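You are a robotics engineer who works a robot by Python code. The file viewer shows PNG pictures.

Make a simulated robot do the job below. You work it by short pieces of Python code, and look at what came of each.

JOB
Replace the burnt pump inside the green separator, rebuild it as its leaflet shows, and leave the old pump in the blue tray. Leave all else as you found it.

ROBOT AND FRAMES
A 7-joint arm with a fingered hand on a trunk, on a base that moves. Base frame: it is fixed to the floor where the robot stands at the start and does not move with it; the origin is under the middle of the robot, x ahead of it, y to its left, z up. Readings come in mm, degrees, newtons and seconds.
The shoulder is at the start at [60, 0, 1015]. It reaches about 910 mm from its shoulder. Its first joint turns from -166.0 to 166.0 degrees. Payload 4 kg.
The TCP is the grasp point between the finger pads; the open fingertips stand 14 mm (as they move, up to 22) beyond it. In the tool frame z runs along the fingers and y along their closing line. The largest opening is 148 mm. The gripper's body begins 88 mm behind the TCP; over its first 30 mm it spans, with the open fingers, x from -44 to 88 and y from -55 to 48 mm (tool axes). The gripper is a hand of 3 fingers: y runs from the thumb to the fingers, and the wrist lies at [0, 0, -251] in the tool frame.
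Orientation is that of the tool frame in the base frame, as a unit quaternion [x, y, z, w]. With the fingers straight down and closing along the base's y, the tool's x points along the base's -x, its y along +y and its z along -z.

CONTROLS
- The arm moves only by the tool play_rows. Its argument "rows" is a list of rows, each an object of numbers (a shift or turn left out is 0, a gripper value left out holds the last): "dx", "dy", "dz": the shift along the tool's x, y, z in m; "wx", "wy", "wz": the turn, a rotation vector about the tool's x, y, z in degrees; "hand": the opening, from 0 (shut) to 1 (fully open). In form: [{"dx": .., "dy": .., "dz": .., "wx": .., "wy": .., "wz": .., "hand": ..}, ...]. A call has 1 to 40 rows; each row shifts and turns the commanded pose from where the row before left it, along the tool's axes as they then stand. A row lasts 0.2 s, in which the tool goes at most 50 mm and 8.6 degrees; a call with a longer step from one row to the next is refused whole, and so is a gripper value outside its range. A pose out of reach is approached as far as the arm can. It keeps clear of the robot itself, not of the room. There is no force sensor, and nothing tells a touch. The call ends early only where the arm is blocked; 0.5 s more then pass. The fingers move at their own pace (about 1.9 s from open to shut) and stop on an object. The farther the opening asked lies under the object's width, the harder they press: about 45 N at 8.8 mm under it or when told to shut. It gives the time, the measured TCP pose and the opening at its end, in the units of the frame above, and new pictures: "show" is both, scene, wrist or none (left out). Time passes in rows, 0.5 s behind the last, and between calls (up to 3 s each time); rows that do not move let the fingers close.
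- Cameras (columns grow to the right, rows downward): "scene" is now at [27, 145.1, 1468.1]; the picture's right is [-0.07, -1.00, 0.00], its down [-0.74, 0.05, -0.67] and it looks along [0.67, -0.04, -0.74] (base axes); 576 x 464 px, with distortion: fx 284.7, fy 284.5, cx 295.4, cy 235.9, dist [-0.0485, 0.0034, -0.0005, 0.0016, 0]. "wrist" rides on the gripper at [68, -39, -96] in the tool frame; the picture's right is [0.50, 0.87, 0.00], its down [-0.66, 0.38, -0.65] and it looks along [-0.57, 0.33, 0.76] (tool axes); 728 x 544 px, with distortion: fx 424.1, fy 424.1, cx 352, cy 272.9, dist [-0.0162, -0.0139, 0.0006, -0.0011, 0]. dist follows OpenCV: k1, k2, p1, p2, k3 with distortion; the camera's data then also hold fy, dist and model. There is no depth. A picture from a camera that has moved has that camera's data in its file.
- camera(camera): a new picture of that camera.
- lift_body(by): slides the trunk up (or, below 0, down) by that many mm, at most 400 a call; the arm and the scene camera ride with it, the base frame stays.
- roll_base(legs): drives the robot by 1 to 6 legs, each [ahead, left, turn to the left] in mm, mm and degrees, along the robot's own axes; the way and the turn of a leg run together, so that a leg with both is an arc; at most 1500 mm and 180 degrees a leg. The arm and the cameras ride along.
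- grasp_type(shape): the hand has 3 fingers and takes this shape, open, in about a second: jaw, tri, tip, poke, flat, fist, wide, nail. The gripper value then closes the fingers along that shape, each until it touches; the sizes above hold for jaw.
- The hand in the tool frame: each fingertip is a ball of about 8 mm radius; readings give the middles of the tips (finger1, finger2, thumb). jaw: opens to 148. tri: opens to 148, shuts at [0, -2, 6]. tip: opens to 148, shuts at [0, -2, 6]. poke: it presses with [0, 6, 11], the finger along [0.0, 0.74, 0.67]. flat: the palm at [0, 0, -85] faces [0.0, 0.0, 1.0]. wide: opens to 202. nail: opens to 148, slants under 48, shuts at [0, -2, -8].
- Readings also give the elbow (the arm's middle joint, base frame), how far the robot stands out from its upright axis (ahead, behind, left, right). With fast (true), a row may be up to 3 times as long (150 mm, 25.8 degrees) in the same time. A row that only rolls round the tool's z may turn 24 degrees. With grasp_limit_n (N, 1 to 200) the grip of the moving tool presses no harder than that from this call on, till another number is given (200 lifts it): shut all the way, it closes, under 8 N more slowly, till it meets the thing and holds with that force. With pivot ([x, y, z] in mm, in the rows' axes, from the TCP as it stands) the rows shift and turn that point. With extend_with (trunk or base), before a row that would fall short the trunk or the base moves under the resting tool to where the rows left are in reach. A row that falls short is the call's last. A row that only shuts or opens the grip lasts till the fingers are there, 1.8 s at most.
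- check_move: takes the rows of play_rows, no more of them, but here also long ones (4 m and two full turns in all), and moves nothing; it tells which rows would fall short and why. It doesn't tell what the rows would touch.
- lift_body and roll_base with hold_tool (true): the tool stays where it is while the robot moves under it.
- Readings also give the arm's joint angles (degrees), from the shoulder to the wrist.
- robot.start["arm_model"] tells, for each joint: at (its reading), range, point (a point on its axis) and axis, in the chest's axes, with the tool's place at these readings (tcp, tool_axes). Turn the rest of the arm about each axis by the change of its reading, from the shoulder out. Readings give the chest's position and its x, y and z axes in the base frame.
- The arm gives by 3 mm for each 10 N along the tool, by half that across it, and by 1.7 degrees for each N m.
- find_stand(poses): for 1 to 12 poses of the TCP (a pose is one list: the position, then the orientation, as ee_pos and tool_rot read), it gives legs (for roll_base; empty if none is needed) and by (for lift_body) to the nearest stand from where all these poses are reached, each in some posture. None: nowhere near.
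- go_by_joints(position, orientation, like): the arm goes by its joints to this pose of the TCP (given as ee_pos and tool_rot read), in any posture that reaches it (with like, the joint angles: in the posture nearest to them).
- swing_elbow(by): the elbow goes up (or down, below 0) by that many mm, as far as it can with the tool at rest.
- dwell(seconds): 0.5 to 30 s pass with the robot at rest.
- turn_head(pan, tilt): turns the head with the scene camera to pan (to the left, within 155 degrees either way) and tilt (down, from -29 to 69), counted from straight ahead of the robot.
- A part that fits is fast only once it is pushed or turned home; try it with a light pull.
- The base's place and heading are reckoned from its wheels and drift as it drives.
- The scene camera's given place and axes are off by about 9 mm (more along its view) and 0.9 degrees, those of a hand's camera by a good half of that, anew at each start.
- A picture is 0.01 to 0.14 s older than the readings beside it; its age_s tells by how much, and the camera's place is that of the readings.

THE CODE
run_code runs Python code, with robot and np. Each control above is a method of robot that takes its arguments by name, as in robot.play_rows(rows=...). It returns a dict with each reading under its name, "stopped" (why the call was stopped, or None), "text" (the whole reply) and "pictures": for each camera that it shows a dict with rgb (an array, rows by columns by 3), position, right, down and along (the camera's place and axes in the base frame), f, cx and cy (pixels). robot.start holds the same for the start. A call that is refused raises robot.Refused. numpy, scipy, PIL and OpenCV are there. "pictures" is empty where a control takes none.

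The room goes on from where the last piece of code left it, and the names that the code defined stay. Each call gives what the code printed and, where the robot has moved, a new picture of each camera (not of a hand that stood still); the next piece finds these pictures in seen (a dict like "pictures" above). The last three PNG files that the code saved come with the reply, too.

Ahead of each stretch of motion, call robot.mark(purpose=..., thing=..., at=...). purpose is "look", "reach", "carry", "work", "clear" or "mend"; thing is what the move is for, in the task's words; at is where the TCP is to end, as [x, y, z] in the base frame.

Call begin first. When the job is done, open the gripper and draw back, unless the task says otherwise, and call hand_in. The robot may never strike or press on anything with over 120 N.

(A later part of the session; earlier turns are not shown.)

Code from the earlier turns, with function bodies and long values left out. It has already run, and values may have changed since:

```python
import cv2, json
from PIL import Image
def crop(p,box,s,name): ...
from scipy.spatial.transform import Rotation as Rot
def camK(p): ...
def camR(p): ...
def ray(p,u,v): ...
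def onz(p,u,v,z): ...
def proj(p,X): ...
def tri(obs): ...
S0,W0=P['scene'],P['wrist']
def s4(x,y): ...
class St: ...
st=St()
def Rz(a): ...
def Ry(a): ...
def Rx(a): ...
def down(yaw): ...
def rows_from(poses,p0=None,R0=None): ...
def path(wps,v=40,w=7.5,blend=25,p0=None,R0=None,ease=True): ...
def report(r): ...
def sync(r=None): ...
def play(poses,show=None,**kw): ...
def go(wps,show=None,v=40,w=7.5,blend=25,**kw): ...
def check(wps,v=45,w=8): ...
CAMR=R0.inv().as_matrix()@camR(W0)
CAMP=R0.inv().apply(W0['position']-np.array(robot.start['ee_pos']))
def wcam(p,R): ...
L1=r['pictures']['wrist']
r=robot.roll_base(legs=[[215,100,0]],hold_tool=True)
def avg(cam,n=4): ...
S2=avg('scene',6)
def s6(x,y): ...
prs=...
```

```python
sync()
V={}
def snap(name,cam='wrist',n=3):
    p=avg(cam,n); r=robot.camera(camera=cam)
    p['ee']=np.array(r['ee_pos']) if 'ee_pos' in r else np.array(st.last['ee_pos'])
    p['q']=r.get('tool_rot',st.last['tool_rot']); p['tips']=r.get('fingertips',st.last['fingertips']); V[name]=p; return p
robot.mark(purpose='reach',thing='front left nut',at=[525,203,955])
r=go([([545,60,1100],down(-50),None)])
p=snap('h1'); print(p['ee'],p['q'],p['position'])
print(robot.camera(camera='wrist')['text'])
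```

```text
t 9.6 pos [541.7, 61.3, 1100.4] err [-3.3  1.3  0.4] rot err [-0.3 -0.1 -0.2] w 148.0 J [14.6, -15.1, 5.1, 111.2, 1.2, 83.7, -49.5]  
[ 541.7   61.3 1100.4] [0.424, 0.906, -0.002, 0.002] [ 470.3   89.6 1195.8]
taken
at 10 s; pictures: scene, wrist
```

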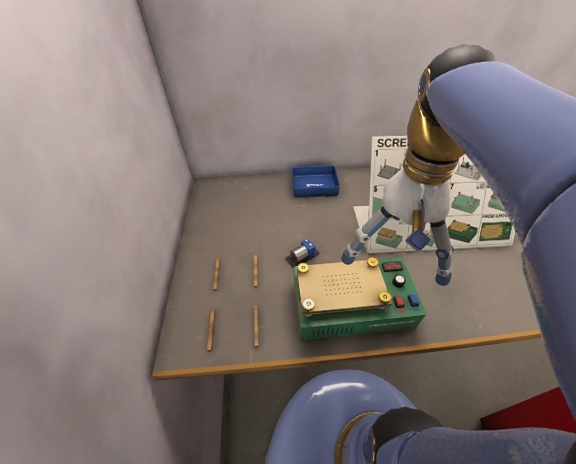

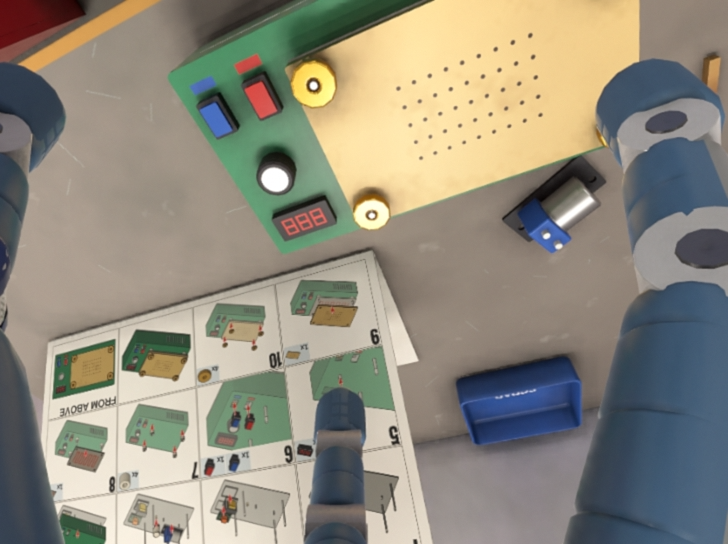

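```python
r=go([([520,195,1050],down(-90),None)])
p=snap('h2'); print(p['ee'],p['q'],p['position'])
AM=robot.start['arm_model']
def fk(r):
    J=np.array(r['joint angles']); T=np.eye(4)
    for a,a0,pt,ax in zip(J,AM['at'],AM['point'],AM['axis']):
        Rm=Rot.from_rotvec(np.array(ax)/np.linalg.norm(ax)*np.radians(a-a0)).as_matrix(); M=np.eye(4); M[:3,:3]=Rm; M[:3,3]=np.array(pt)-Rm@np.array(pt); T=T@M
    pc=T[:3,:3]@np.array(AM['tcp'])+T[:3,3]
    return np.array(r['chest position'])+np.array(r['chest axes']).T@pc, pc
print(fk(r), r['chest position'], r['robot x, y, heading'])
```

```text
t 11.5 pos [520.6, 194.7, 1050.3] err [ 0.6 -0.3  0.3] rot err [-0.2 -0.  -0. ] w 148.0 J [16.3, -18.8, 28.8, 120.6, 9.1, 76.0, 9.1]  
[ 520.6  194.7 1050.3] [0.707, 0.707, -0.001, 0.001] [ 482.1  262.3 1147.9]
(array([ 520. ,  194.4, 1050.4]), array([308.5,  94.7,  36.2])) [211.7, 99.4, 1014.2] [212.5, 100.4, 0.1]
at 11 s; pictures: scene, wrist
```

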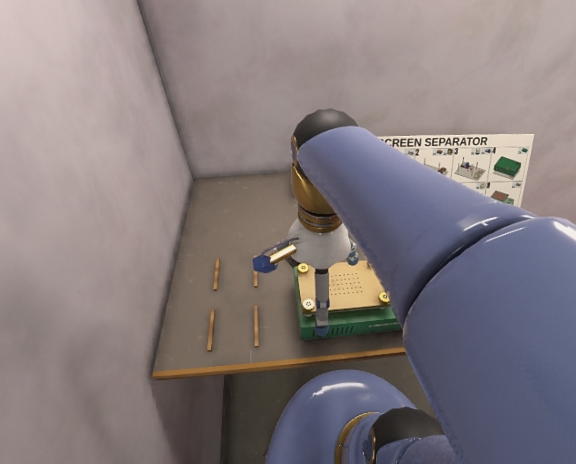

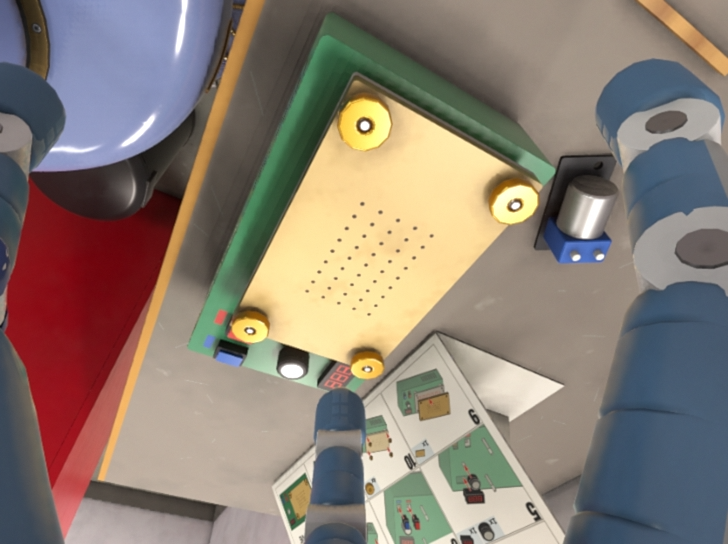

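```python
from scipy import ndimage as ndi
from scipy.optimize import least_squares
def blobs(p,poly,thr=18,sg=4):
    g=p['rgb'].astype(float).mean(2); bg=ndi.median_filter(g,13); d=bg-g
    m=np.zeros(g.shape,np.uint8); cv2.fillPoly(m,[np.array(poly,np.int32)],1)
    lab,n=ndi.label((d>thr)&(m>0)); out=[]
    for i in range(1,n+1):
        k=ndi.binary_dilation(lab==i,iterations=1); w=np.clip(d,0,None)*k
        if (lab==i).sum()>=2: out.append(ndi.center_of_mass(w)[::-1])
    return np.array(out)
def grid_match(b,corners):
    # corners: (i=0,j=0) front-right, (0,8) front-left, (4,8) back-left, (4,0) back-right
    H=cv2.getPerspectiveTransform(np.float32([[0,0],[0,8],[4,8],[4,0]]),np.float32(corners)); res={}
    for i in range(5):
        for j in range(9):
            q=H@[i,j,1];q=q[:2]/q[2]; d=np.linalg.norm(b-q,axis=1)
            if d.min()<3: res[(i,j)]=b[d.argmin()]
    return res
b1=blobs(V['h1'],[(390,85),(535,25),(550,120),(415,168)]); b2=blobs(V['h2'],[(360,193),(442,235),(372,323),(297,293)])
G={'h1':grid_match(b1,[(398,89),(530,35),(541,114),(421,157)]),'h2':grid_match(b2,[(307,290),(362,203),(432,236),(369,314)])}
print(len(b1),len(b2),[len(g) for g in G.values()])
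for ij in [(0,0),(0,8),(4,8),(4,0)]: print(ij,tri([(V[k],*G[k][ij]) for k in G]))
crop(V['h2'],(170,0,630,410),3.2,'a.png'); crop(V['h1'],(150,0,640,270),3,'b.png')
```

```text
45 45 [45, 45]
(0, 0) (array([550.3,  86.6, 950.8]), [0.5, 0.5])
(0, 8) (array([548.1, 159. , 949.3]), [0.5, 0.5])
(4, 8) (array([593.4, 160.7, 949.2]), [0.3, 0.3])
(4, 0) (array([595.5,  88.2, 950.7]), [0.3, 0.3])
at 11 s; pictures: a.png, b.png
```

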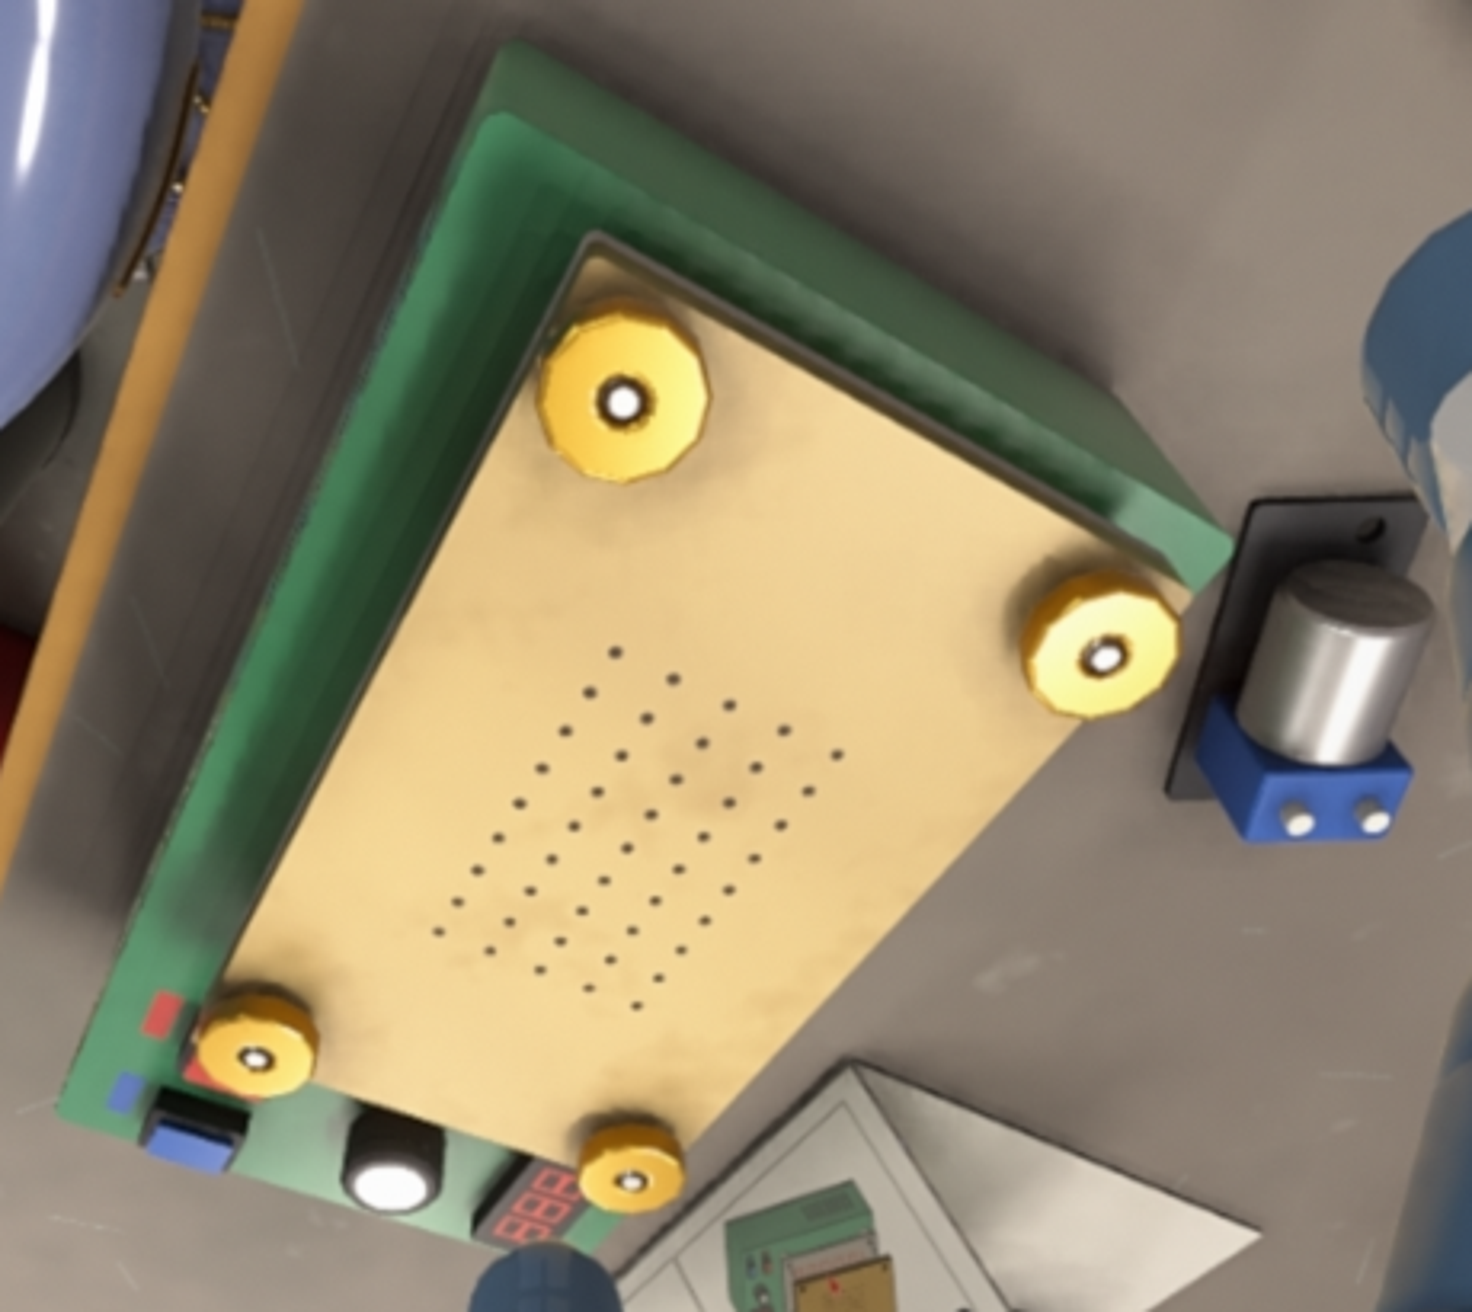

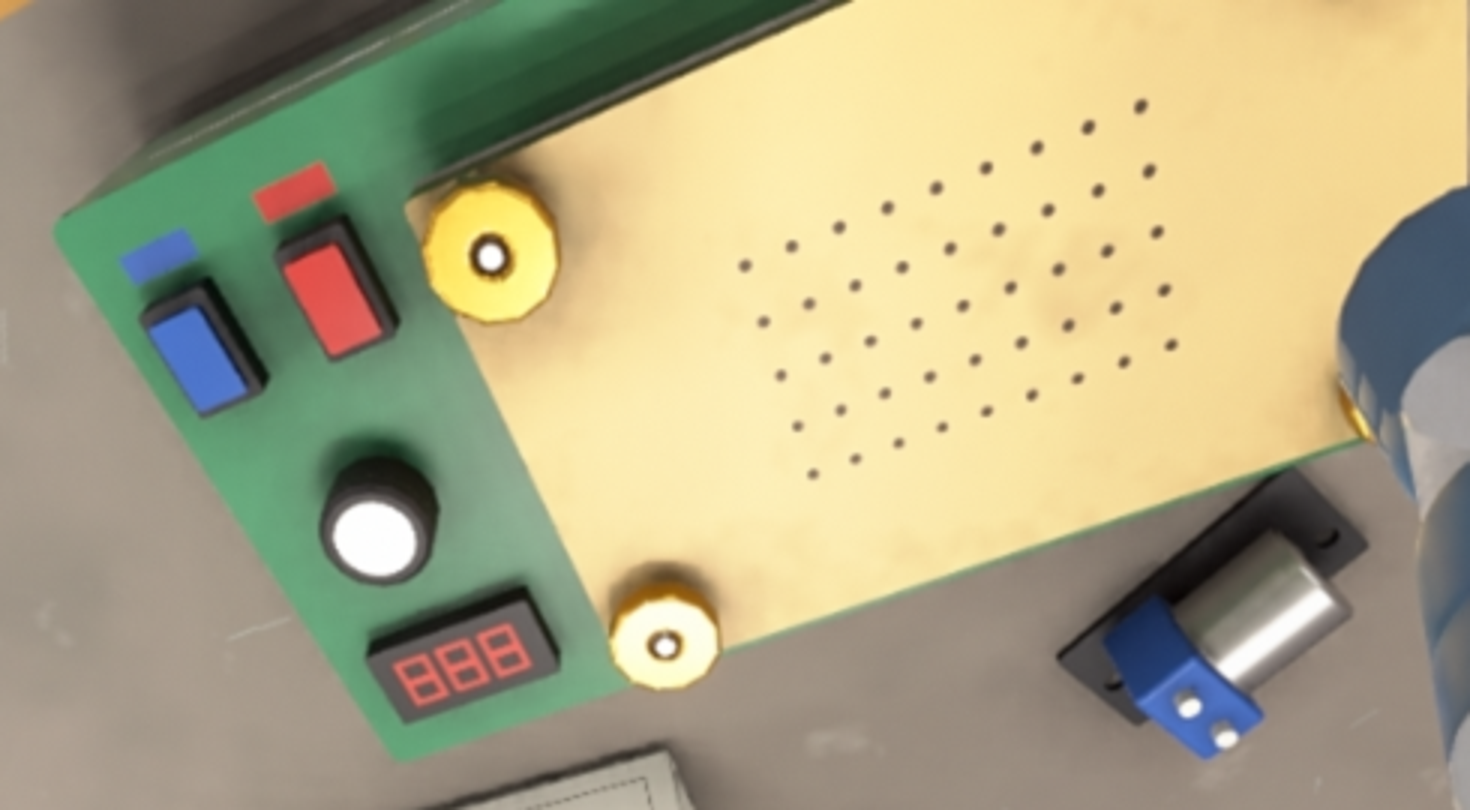

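```python
CAMRn=Rot.from_matrix(CAMR)
def toolpose(p):
    # tool pose implied by the picture's nominal camera pose
    Rc=Rot.from_matrix(camR(p)); Rt=Rc*CAMRn.inv(); return np.array(p['position'])-Rt.apply(CAMP0),Rt
# nominal mount, from several pictures
est=[Rot.from_quat(V[k]['q']).inv().apply(V[k]['position']-V[k]['ee']) for k in V]; print(np.array(est))
CAMP0=np.mean(est+[CAMP],0)
HE=np.zeros(6)
def cal(p,he=None,d=None):
    he=HE if he is None else he
    pt,Rt=toolpose(p)
    if d is not None: pt=pt+d[:3]; Rt=Rot.from_rotvec(np.radians(d[3:]))*Rt
    c={k:p[k] for k in('f','fy','cx','cy','dist')}; c['position']=pt+Rt.apply(CAMP0+he[:3])
    M=(Rt*Rot.from_rotvec(np.radians(he[3:]))*CAMRn).as_matrix(); c['right'],c['down'],c['along']=M.T
    if 'rgb' in p: c['rgb']=p['rgb']
    return c
def fitgrid(keys,extra=None):
    def res(x):
        he=x[:6]; c=x[6:9]; yaw,a,b=x[9:12]; out=[he[:3]/4,he[3:]/0.5]
        for n,k in enumerate(keys):
            d=x[12+6*n:18+6*n]; ij=np.array(list(G[k].keys())); uv=np.array(list(G[k].values()))
            X=c+Rz(yaw).apply(np.c_[(ij[:,0]-2)*a,(ij[:,1]-4)*b,0*ij[:,0]])
            out+= [((proj(cal(V[k],he,d),X)-uv)/0.15).ravel(),d[:3]/0.4,d[3:]/0.1]
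        if extra: out.append(extra(x))
        return np.concatenate(out)
    s=least_squares(res,np.r_[np.zeros(6),572,124,950,1.5,11.3,9,np.zeros(6*len(keys))]); sd=np.sqrt(np.diag(np.linalg.inv(s.jac.T@s.jac)))
    with np.printoptions(precision=2): print(s.x[:12],'\n',sd[:12],'\n',s.x[12:].reshape(-1,6),np.sqrt(np.mean(s.fun**2)))
    return s.x
x=fitgrid(['h1','h2']); HE=x[:6]
def c32(x,y): return (170+x/3.2-0.344,y/3.2-0.344)
def c3(x,y): return (150+x/3-0.333,y/3-0.333)
C1,C2=cal(V['h1']),cal(V['h2'])
for k,(a,b) in {'postFR':((490,257),(255,1058)),'postBR':((666,646),(632,1182)),'knob':((375,538),(390,1183)),'boxFR':((52,225),(52,1115)),'nip1':((1189,706),(1299,823)),'nip2':((1225,738),(1376,821)),'phole':((1326,538),(1371,529))}.items(): print(k,tri([(C1,*c3(*a)),(C2,*c32(*b))]))
r=robot.grasp_type(shape='nail'); report(r); print(r['fingertips'])
```

```text
[[ 67.  -36.9 -95.7]
 [ 67.3 -38.5 -97.8]]
[ -1.4    5.37  -0.02  -0.14   0.36  -0.07 575.09 127.11 954.31   2.07
  11.07   8.9 ] 
 [2.15 2.56 4.   0.11 0.1  0.44 1.64 1.38 4.61 0.45 0.12 0.09] 
 [[-0.01  0.08  0.28 -0.   -0.   -0.02]
 [ 0.01 -0.08 -0.28  0.02 -0.    0.02]] 0.3068161792707591
postFR (array([534.3,  49.3, 964.2]), [0.1, 0.1])
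postBR (array([621. ,  52.9, 964.8]), [0.1, 0.1])
knob (array([585.5,  -2.1, 943. ]), [0.2, 0.2])
boxFR (array([506.9, -35.8, 929.8]), [0.3, 0.3])
nip1 (array([730.1, 175.9, 902.9]), [0.1, 0.1])
nip2 (array([746. , 185.3, 902.3]), [0.1, 0.1])
phole (array([717. , 230.1, 861.1]), [0.1, 0.1])
t 12.4 pos [520.4, 194.7, 1050.1] err [ 0.4 -0.3  0.1] rot err [ 0.  -0.2  0.2] w 148.0 J [16.3, -18.9, 28.7, 120.7, 9.2, 76.0, 8.8]  
[[71.6, 41.5, 5.7], [-71.2, 41.6, 5.7], [0.1, -82.8, 6.3]]
at 12 s; pictures: scene, wrist
```

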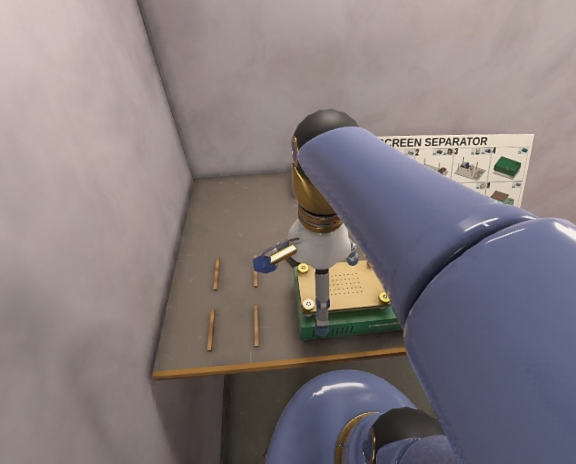

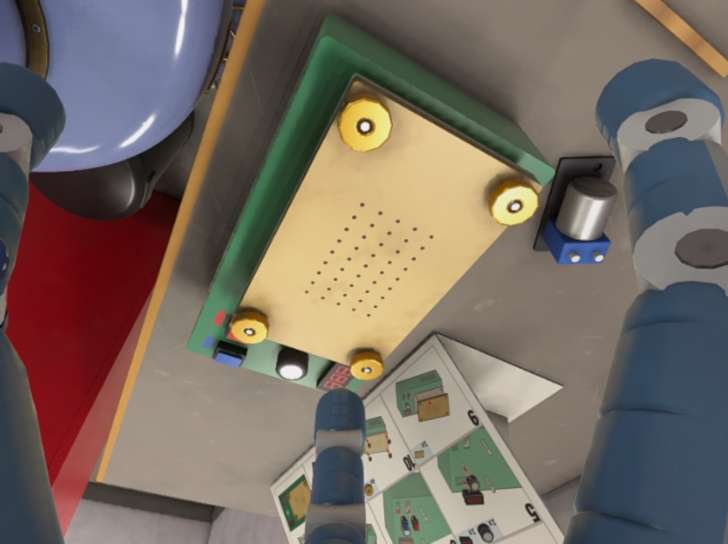

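```python
print(Rot.from_quat([0.248,0.932,0.066,0.257]).inv().apply(L1['position']-np.array([604.2,-181.7,1091.0])))
for k,q in {'FL':(623,402),'BL':(1104,657),'FR':(255,1058),'BR':(632,1182)}.items(): print(k,onz(C2,*c32(*q),964.5))
for k,q in {'plFL':(590,252),'plBL':(1195,595)}.items(): print(k,onz(C2,*c32(*q),954.3))
for k,q in {'bxFL':(492,105),'bxBL':(1238,545),'bxFR':(52,1115)}.items(): print(k,onz(C2,*c32(*q),929.8))
for k,q in {'bxBR':(400,765)}.items(): print(k,onz(C1,*c3(*q),929.8))
n=onz(C2,*c32(623,402),964.5)
robot.mark(purpose='reach',thing='front left nut',at=[n[0],n[1],960])
r=go([([n[0],n[1],990],down(-90),40/148)],v=15,show='wrist')
print(r['fingertips']); pw=r['pictures']['wrist']; print(Rot.from_quat(r['tool_rot']).inv().apply(pw['position']-np.array(r['ee_pos'])))
p=snap('h3'); print(p['position'],pw['position'])
```

```text
[ 68.4 -39.3 -93.8]
FL [528.9 201.7 964.5]
BL [615.5 204.8 964.5]
FR [534.1  49.7 964.5]
BR [621.4  52.5 964.5]
plFL [516.6 213.9 954.3]
plBL [627.1 217.7 954.3]
bxFL [498.  218.4 929.8]
bxBL [644.  223.3 929.8]
bxFR [506.6 -35.7 929.8]
bxBR [654.  -31.3 929.8]
t 14.0 pos [527.5, 202.0, 989.6] err [-1.4  0.3 -0.4] rot err [ 0.  -0.2  0.2] w 62.1 J [15.7, -13.8, 32.1, 127.9, 8.1, 64.0, 12.0]  
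[[28.9, 16.9, -5.1], [-29.2, 17.1, -6.3], [0.6, -45.6, 4.6]]
[ 68.3 -38.7 -96.1]
[ 488.   270.2 1085.7] [ 488.2  270.1 1085.6]
at 14 s; pictures: scene, wrist
```

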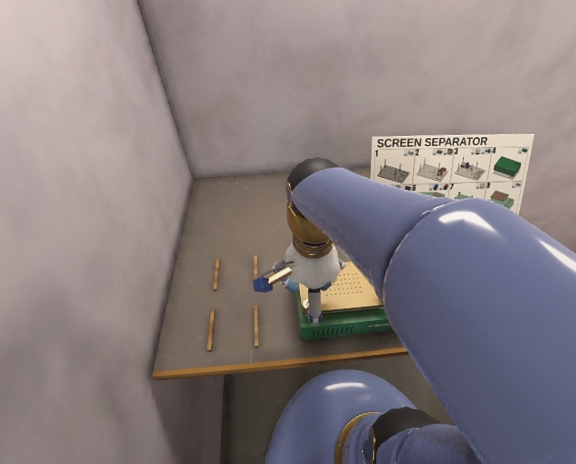

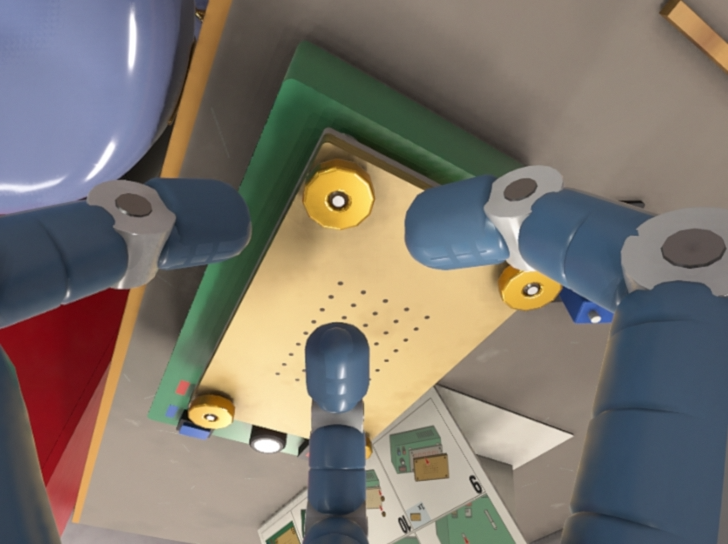

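```python
rr=robot.camera(camera='wrist'); print(rr.keys())
r=robot.dwell(seconds=0.5); report(r); print(r['fingertips'])
p=snap('h3'); print(p['position'])
c=cal(p); pt,Rt=toolpose(p); print(pt)
def draw(p,uvs,box,s,name,rad=None,col=(255,0,0),lines=None):
    im=np.array(Image.fromarray(p['rgb']).crop(box).resize((int((box[2]-box[0])*s),int((box[3]-box[1])*s)),Image.BICUBIC))
    f=lambda q:(int(round(((q[0]+0.5-box[0])*s-0.5)*16)),int(round(((q[1]+0.5-box[1])*s-0.5)*16)))
    for i,q in enumerate(uvs):
        cv2.circle(im,f(q),2*16,col,-1,cv2.LINE_AA,4)
        if rad is not None: cv2.circle(im,f(q),int(rad[i]*s*16),col,1,cv2.LINE_AA,4)
    for L in (lines or []):
        for a,b in zip(L[:-1],L[1:]): cv2.line(im,f(a),f(b),col,1,cv2.LINE_AA,4)
    Image.fromarray(im).save(name)
T=pt+Rt.apply(np.array(r['fingertips'])); uv=proj(c,T); print(uv)
draw(p,uv,(130,110,560,450),3.4,'a.png',rad=[8*424/((t-c['position'])@c['along']) for t in T])
```

```text
dict_keys(['stopped', 'text', 'taken', 'pictures'])
t 15.1 pos [527.4, 202.0, 989.8] err [-1.5  0.3 -0.2] rot err [ 0.  -0.2  0.2] w 35.2 J [15.7, -13.8, 32.1, 127.9, 8.1, 64.0, 12.0]  
[[15.4, 8.9, -12.1], [-16.6, 8.7, -12.4], [0.3, -25.2, -9.8]]
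[ 488.1  270.1 1085.8]
[526.4 202.7 989. ]
[[392.2 248.9]
 [331.1 324.7]
 [243.5 230.9]]
at 15 s; pictures: scene, wrist, a.png
```

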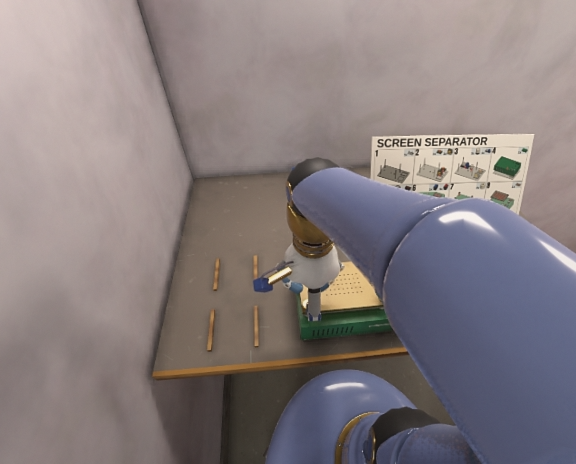

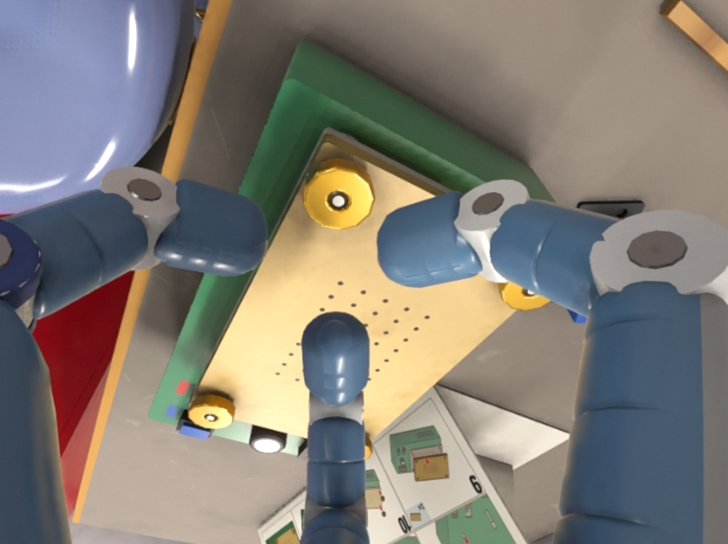

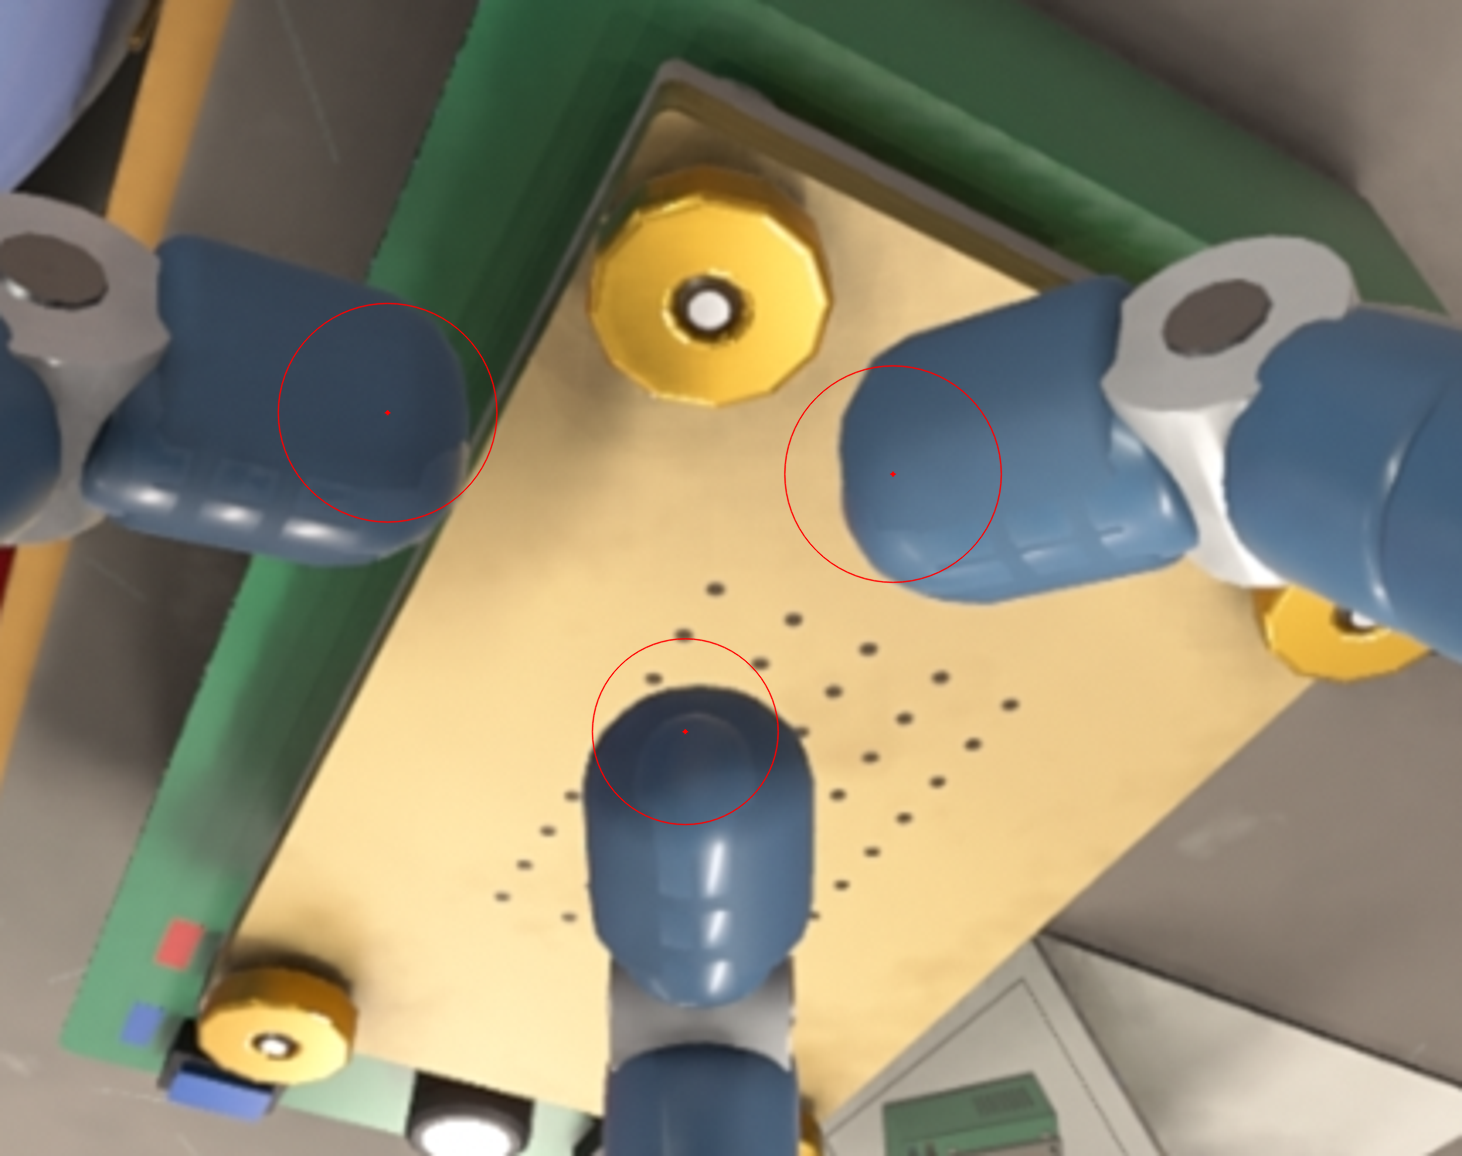

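```python
def grid_auto(k,x,thr=18,tol=3.0):
    c=cal(V[k]); cen=x[6:9]; yaw,a,b=x[9:12]
    ij=[(i,j) for i in range(5) for j in range(9)]; X=cen+Rz(yaw).apply([[(i-2)*a,(j-4)*b,0] for i,j in ij]); uv=proj(c,X)
    hull=cv2.convexHull(np.int32(proj(c,cen+Rz(yaw).apply([[sx*30,sy*45,0] for sx in(-1,1) for sy in(-1,1)]))))[:,0]
    bl=blobs(V[k],hull,thr); d=np.linalg.norm(uv[:,None]-bl[None],axis=2); ok=d.min(1)<6
    off=np.median((bl[d.argmin(1)]-uv)[ok],0); d=np.linalg.norm((uv+off)[:,None]-bl[None],axis=2)
    rgb=V[k]['rgb'].astype(int); res={}
    for n,t in enumerate(ij):
        if d[n].min()<1.2:
            q=bl[d[n].argmin()]; u,v=int(round(q[0])),int(round(q[1])); w=rgb[v-5:v+6,u-5:u+6]
            if (w[...,2]>w[...,0]).sum()==0: res[t]=q
    print(k,'off',off,len(res)); return res
G['h3']=grid_auto('h3',x)
def c34(x,y): return (130+x/3.4-0.353,110+y/3.4-0.353)
OBS={'FL':{'h2':c32(623,402),'h3':c34(708,310)},'FR':{'h1':c3(490,257),'h2':c32(255,1058),'h3':c34(273,1046)},'BR':{'h1':c3(666,646),'h2':c32(632,1182)},'nip1':{'h1':c3(1189,706),'h2':c32(1299,823)},'nip2':{'h1':c3(1225,738),'h2':c32(1376,821)},'knob':{'h1':c3(375,538),'h2':c32(390,1183)}}
def BA(keys,sp=0.7,sr=0.12):
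    names=list(OBS); X0=[tri([(cal(V[k]),*q) for k,q in OBS[n].items()])[0] for n in names]; nk=len(keys)
    def res(z):
        he=z[:6]; c=z[6:9]; yaw,a,b=z[9:12]; out=[he[:3]/3.5,he[3:]/0.5]; cams={}
        for n,k in enumerate(keys):
            d=z[12+6*n:18+6*n]; cams[k]=cal(V[k],he,d); out+=[d[:3]/sp,d[3:]/sr]
            if k in G:
                ij=np.array(list(G[k].keys())); uv=np.array(list(G[k].values()))
                X=c+Rz(yaw).apply(np.c_[(ij[:,0]-2)*a,(ij[:,1]-4)*b,0*ij[:,0]]); out.append(((proj(cams[k],X)-uv)/0.12).ravel())
        for m,n in enumerate(names):
            for k,q in OBS[n].items(): out.append((proj(cams[k],z[12+6*nk+3*m:15+6*nk+3*m])[0]-q)/0.4)
        return np.concatenate(out)
    s=least_squares(res,np.r_[x[:12],np.zeros(6*nk),np.ravel(X0)]); sd=np.sqrt(np.diag(np.linalg.inv(s.jac.T@s.jac)))
    with np.printoptions(precision=2): print(s.x[:12],'\n',sd[:12],'\n',s.x[12:12+6*nk].reshape(-1,6),np.sqrt(np.mean(s.fun**2)))
    PT={n:s.x[12+6*nk+3*m:15+6*nk+3*m] for m,n in enumerate(names)}; print(PT)
    return s.x[:12],{k:s.x[12+6*n:18+6*n] for n,k in enumerate(keys)},PT
x,DD,PT=BA(['h1','h2','h3']); HE=x[:6]
C3=cal(V['h3'],d=DD['h3'])
def circ(c,r,z,n=48): a=np.linspace(0,2*np.pi,n+1); return np.c_[c[0]+r*np.cos(a),c[1]+r*np.sin(a),np.full(n+1,z)]
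draw(V['h3'],[],(280,115,400,245),10,'a.png',lines=[proj(C3,circ(PT['FL'],12,x[8])),proj(C3,circ(PT['FL'],12,x[8]+9))])
```

```text
h3 off [-1.8 -5.1] 20
[  0.37   2.47  -0.05  -0.08   0.38  -0.22 573.06 127.44 950.43   2.2
  11.26   9.05] 
 [2.1  2.15 3.5  0.09 0.08 0.43 1.58 1.55 3.84 0.43 0.09 0.07] 
 [[-0.08  0.13  0.65  0.   -0.   -0.06]
 [-0.8   0.5  -0.86 -0.01 -0.04 -0.01]
 [ 0.88 -0.63  0.22  0.03  0.04  0.07]] 0.38300620201495794
{'FL': array([525.7, 203.3, 961.1]), 'FR': array([531.8,  48.2, 960.4]), 'BR': array([620.1,  52. , 960.7]), 'nip1': array([730.7, 177.4, 897.8]), 'nip2': array([746.9, 187. , 897.3]), 'knob': array([584.3,  -4.3, 938.4])}
at 15 s; pictures: a.png
```

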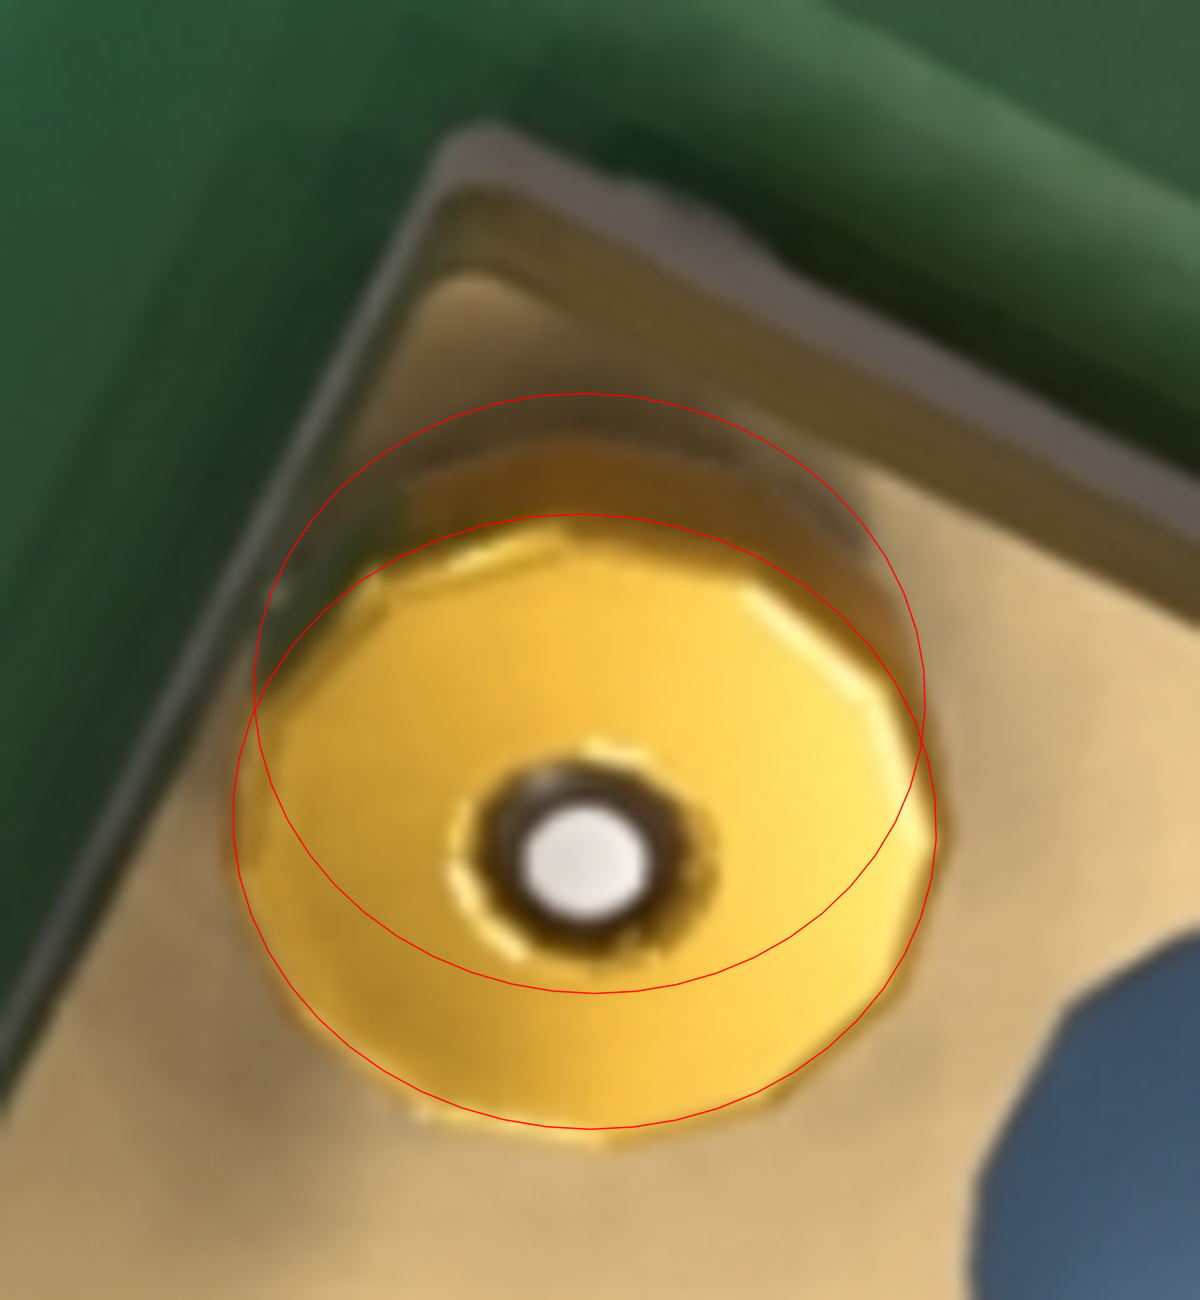

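```python
def toolcam(he=None):
    he=HE if he is None else he
    c={k:W0[k] for k in('f','fy','cx','cy','dist')}; c['position']=CAMP0+he[:3]; c['right'],c['down'],c['along']=(Rot.from_rotvec(np.radians(he[3:]))*CAMRn).as_matrix().T; return c
def sphere_outline(c,X,r,n=60):
    d=np.array(X)-c['position'];L=np.linalg.norm(d);d=d/L;u=np.cross(d,[0.3,0.5,1]);u/=np.linalg.norm(u);v=np.cross(d,u);a=np.linspace(0,2*np.pi,n+1)
    return proj(c,c['position']+d*(L-r*r/L)+r*np.sqrt(1-r*r/L/L)*(np.outer(np.cos(a),u)+np.outer(np.sin(a),v)))
tc=toolcam(); TO=np.array([[71.6, 41.5, 5.7], [-71.2, 41.6, 5.7], [0.1, -82.8, 6.3]]); print(CAMP0,HE)
L=[sphere_outline(tc,t,8) for t in TO]
draw(V['h1'],proj(tc,TO),(580,40,728,200),5,'t1.png',lines=L);draw(V['h1'],proj(tc,TO),(0,40,100,200),5,'t2.png',lines=L);draw(V['h1'],proj(tc,TO),(290,370,390,530),5,'t3.png',lines=L)
Image.fromarray(np.hstack([np.array(Image.open(f)) for f in('t2.png','t3.png','t1.png')])).save('a.png')
import os
for f in('t1.png','t2.png','t3.png'): os.remove(f)
```

```text
[ 67.6 -38.1 -96.8] [ 0.4  2.5 -0.1 -0.1  0.4 -0.2]
at 15 s; pictures: a.png
```

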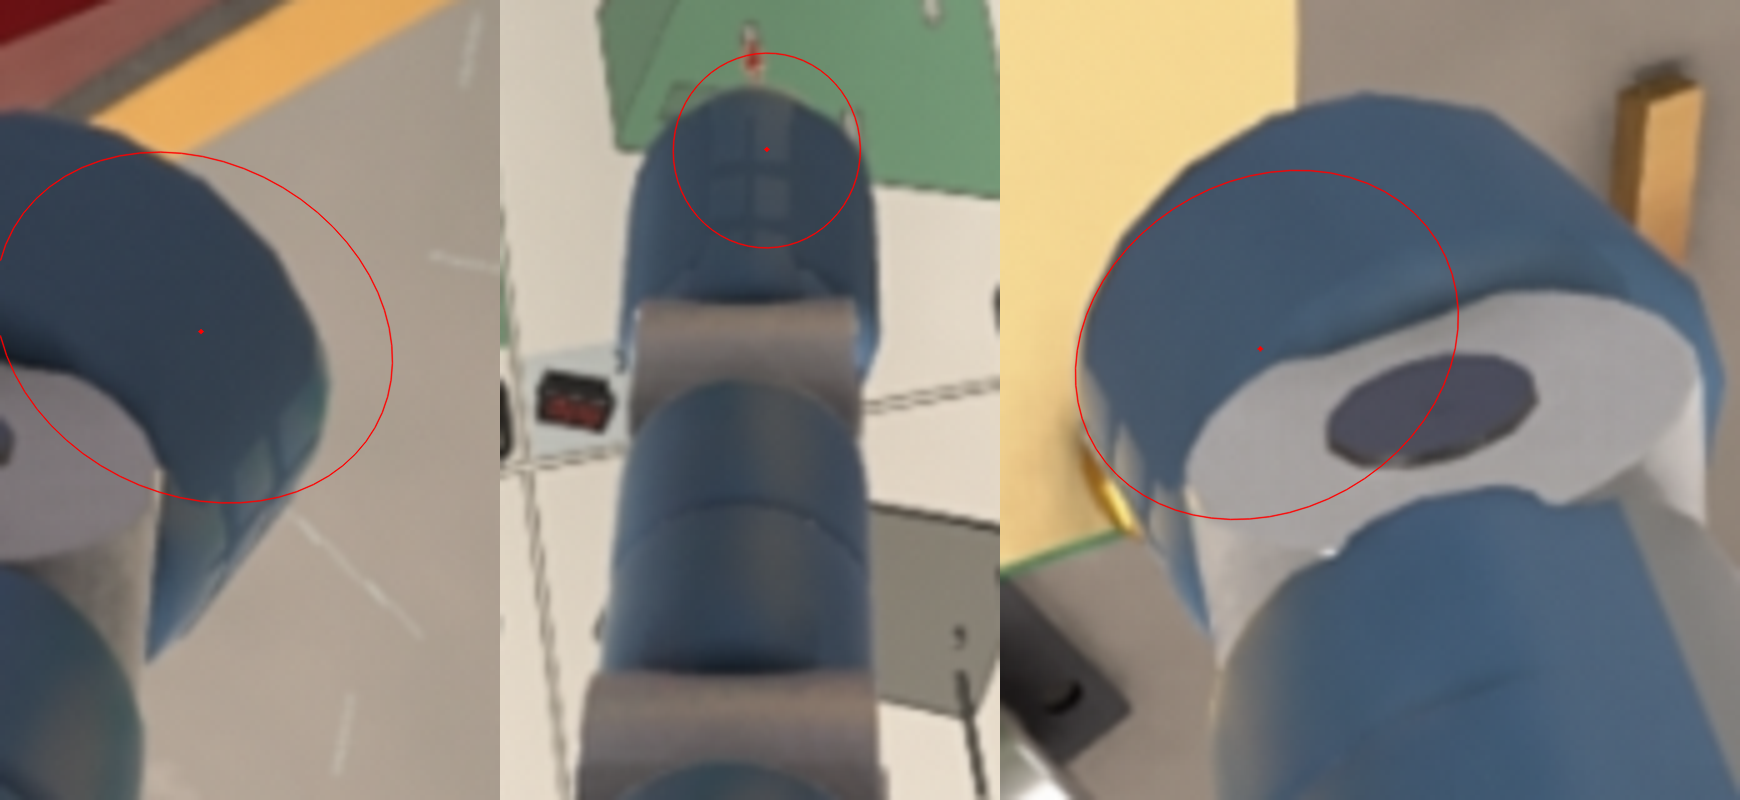

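```python
def BA(keys,sp=0.7,sr=0.12):
    names=list(OBS); X0=[tri([(cal(V[k]),*q) for k,q in OBS[n].items() if k in keys])[0] for n in names]; nk=len(keys)
    def res(z):
        he=z[:6]; c=z[6:9]; yaw,a,b=z[9:12]; out=[he[:3]/3.5,he[3:]/0.5,[(he[:3]@CAMR[:,0]-3.5)/0.6,(he[:3]@CAMR[:,1]+0.5)/1.2]]; cams={}
        for n,k in enumerate(keys):
            d=z[12+6*n:18+6*n]; cams[k]=cal(V[k],he,d); out+=[d[:3]/sp,d[3:]/sr]
            if k in G:
                ij=np.array(list(G[k].keys())); uv=np.array(list(G[k].values()))
                X=c+Rz(yaw).apply(np.c_[(ij[:,0]-2)*a,(ij[:,1]-4)*b,0*ij[:,0]]); out.append(((proj(cams[k],X)-uv)/0.12).ravel())
        for m,n in enumerate(names):
            for k,q in OBS[n].items():
                if k in cams: out.append((proj(cams[k],z[12+6*nk+3*m:15+6*nk+3*m])[0]-q)/0.4)
        return np.concatenate(out)
    s=least_squares(res,np.r_[x[:12],np.zeros(6*nk),np.ravel(X0)]); sd=np.sqrt(np.diag(np.linalg.inv(s.jac.T@s.jac)))
    with np.printoptions(precision=2): print(s.x[:12],'\n',sd[:12],'\n',s.x[12:12+6*nk].reshape(-1,6),np.sqrt(np.mean(s.fun**2)))
    PT={n:s.x[12+6*nk+3*m:15+6*nk+3*m] for m,n in enumerate(names)}; print(PT)
    return s.x[:12],{k:s.x[12+6*n:18+6*n] for n,k in enumerate(keys)},PT
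x,DD,PT=BA(['h1','h2','h3']); HE=x[:6]
def hold(n,h=None): return [(st.p.copy(),st.R,h)]*n
n=PT['FL']
r=play(path([([n[0]+4.4+1,n[1],x[8]+10],down(-90),50/148)],v=8)+hold(2))
print(r['fingertips']); p=snap('h4'); print(toolpose(p)[0])
crop(p,(130,110,560,450),3.4,'a.png')
```

```text
[  1.29   3.2    1.03  -0.08   0.37  -0.04 573.21 128.2  949.5    2.01
  11.25   9.04] 
 [1.59 1.04 2.31 0.09 0.08 0.31 1.25 0.99 2.07 0.32 0.07 0.06] 
 [[ 0.04  0.09  0.61 -0.   -0.   -0.06]
 [-0.87  0.53 -0.86 -0.01 -0.04 -0.01]
 [ 0.83 -0.63  0.26  0.03  0.04  0.07]] 0.3837735304494562
{'FL': array([526.2, 204.2, 960.2]), 'FR': array([531.7,  49.2, 959.4]), 'BR': array([620. ,  52.6, 959.8]), 'nip1': array([730.9, 177.6, 896.9]), 'nip2': array([747.2, 187.1, 896.4]), 'knob': array([584. ,  -3.4, 937.5])}
t 16.8 pos [530.5, 201.0, 991.0] err [ 1.6 -0.7  1. ] rot err [ 0.1 -0.2  0.2] w 49.4 J [15.4, -13.6, 31.8, 127.6, 7.9, 64.0, 12.1]  
[[27.8, 16.6, -6.4], [-28.1, 15.8, -6.8], [-0.6, -33.1, -7.4]]
[527.4 202.8 989.2]
at 17 s; pictures: scene, wrist, a.png
```

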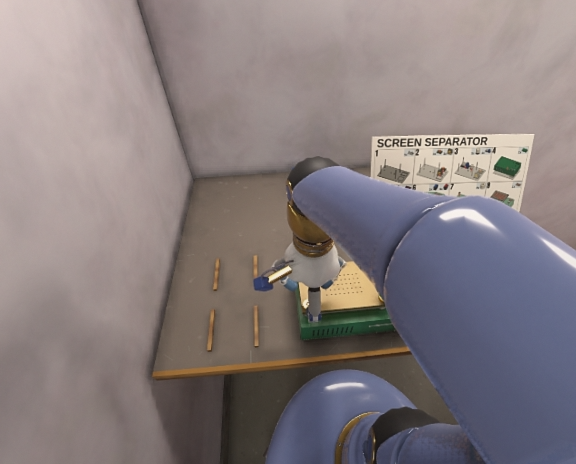

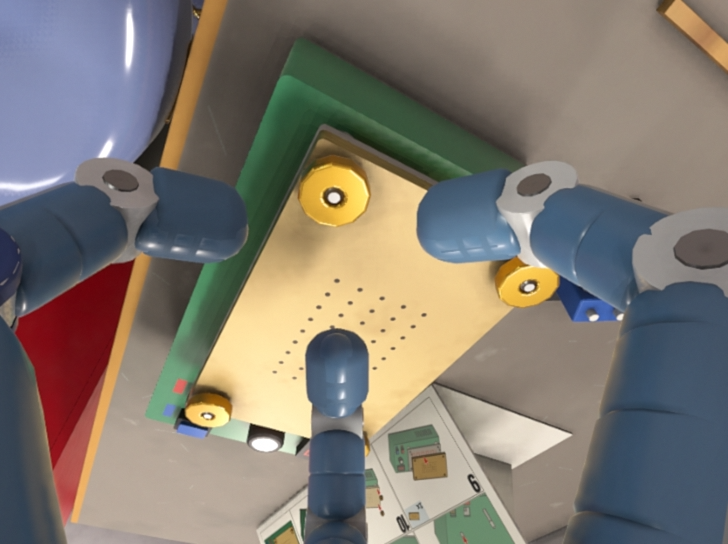

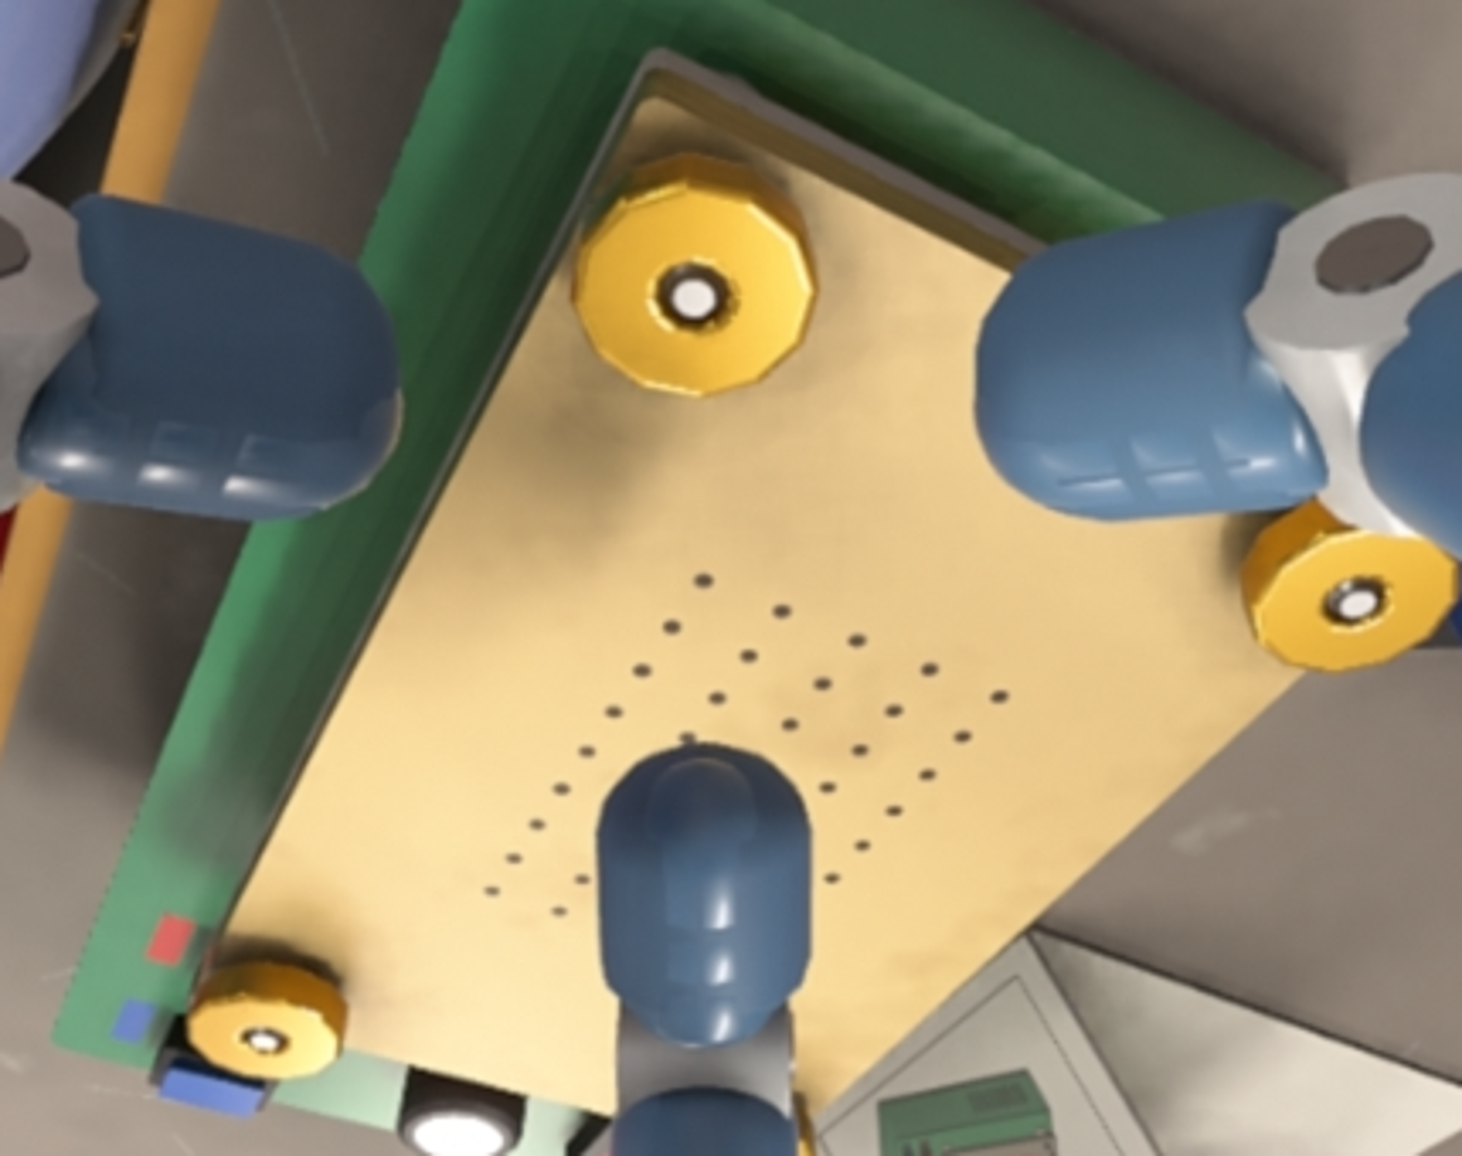

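```python
import time
def hold(ps,n,h=None):
    q=ps[-1] if ps else (st.p.copy(),st.R,None)
    return ps+[(q[0],q[1],h)]*n
def state():
    r=robot.dwell(seconds=0.5); report(r); print('  tips',r['fingertips']); return r
tc=toolcam()
o,d=ray(tc,121,181); print('thumb hub',o+d*(10-o[0])/d[0])
r=play(hold(path([([n[0]+0.7,n[1],953],down(-90),36/148)],v=10),3))
print(r['fingertips']); time.sleep(0.5); p=snap('h5'); print(toolpose(p)[0])
crop(p,(180,130,500,400),4,'a.png')
```

```text
thumb hub [ 10.  -54.2 -18.9]
t 18.5 pos [527.1, 204.6, 955.5] err [0.2 0.4 2.5] rot err [ 0.  -0.2  0.2] w 34.7 J [14.9, -10.6, 33.6, 132.2, 7.0, 56.8, 14.4]  
[[22.0, 13.5, -7.9], [-23.1, 13.7, -8.2], [-0.2, -25.7, -8.3]]
[525.2 205.2 954.2]
at 19 s; pictures: scene, wrist, a.png
```

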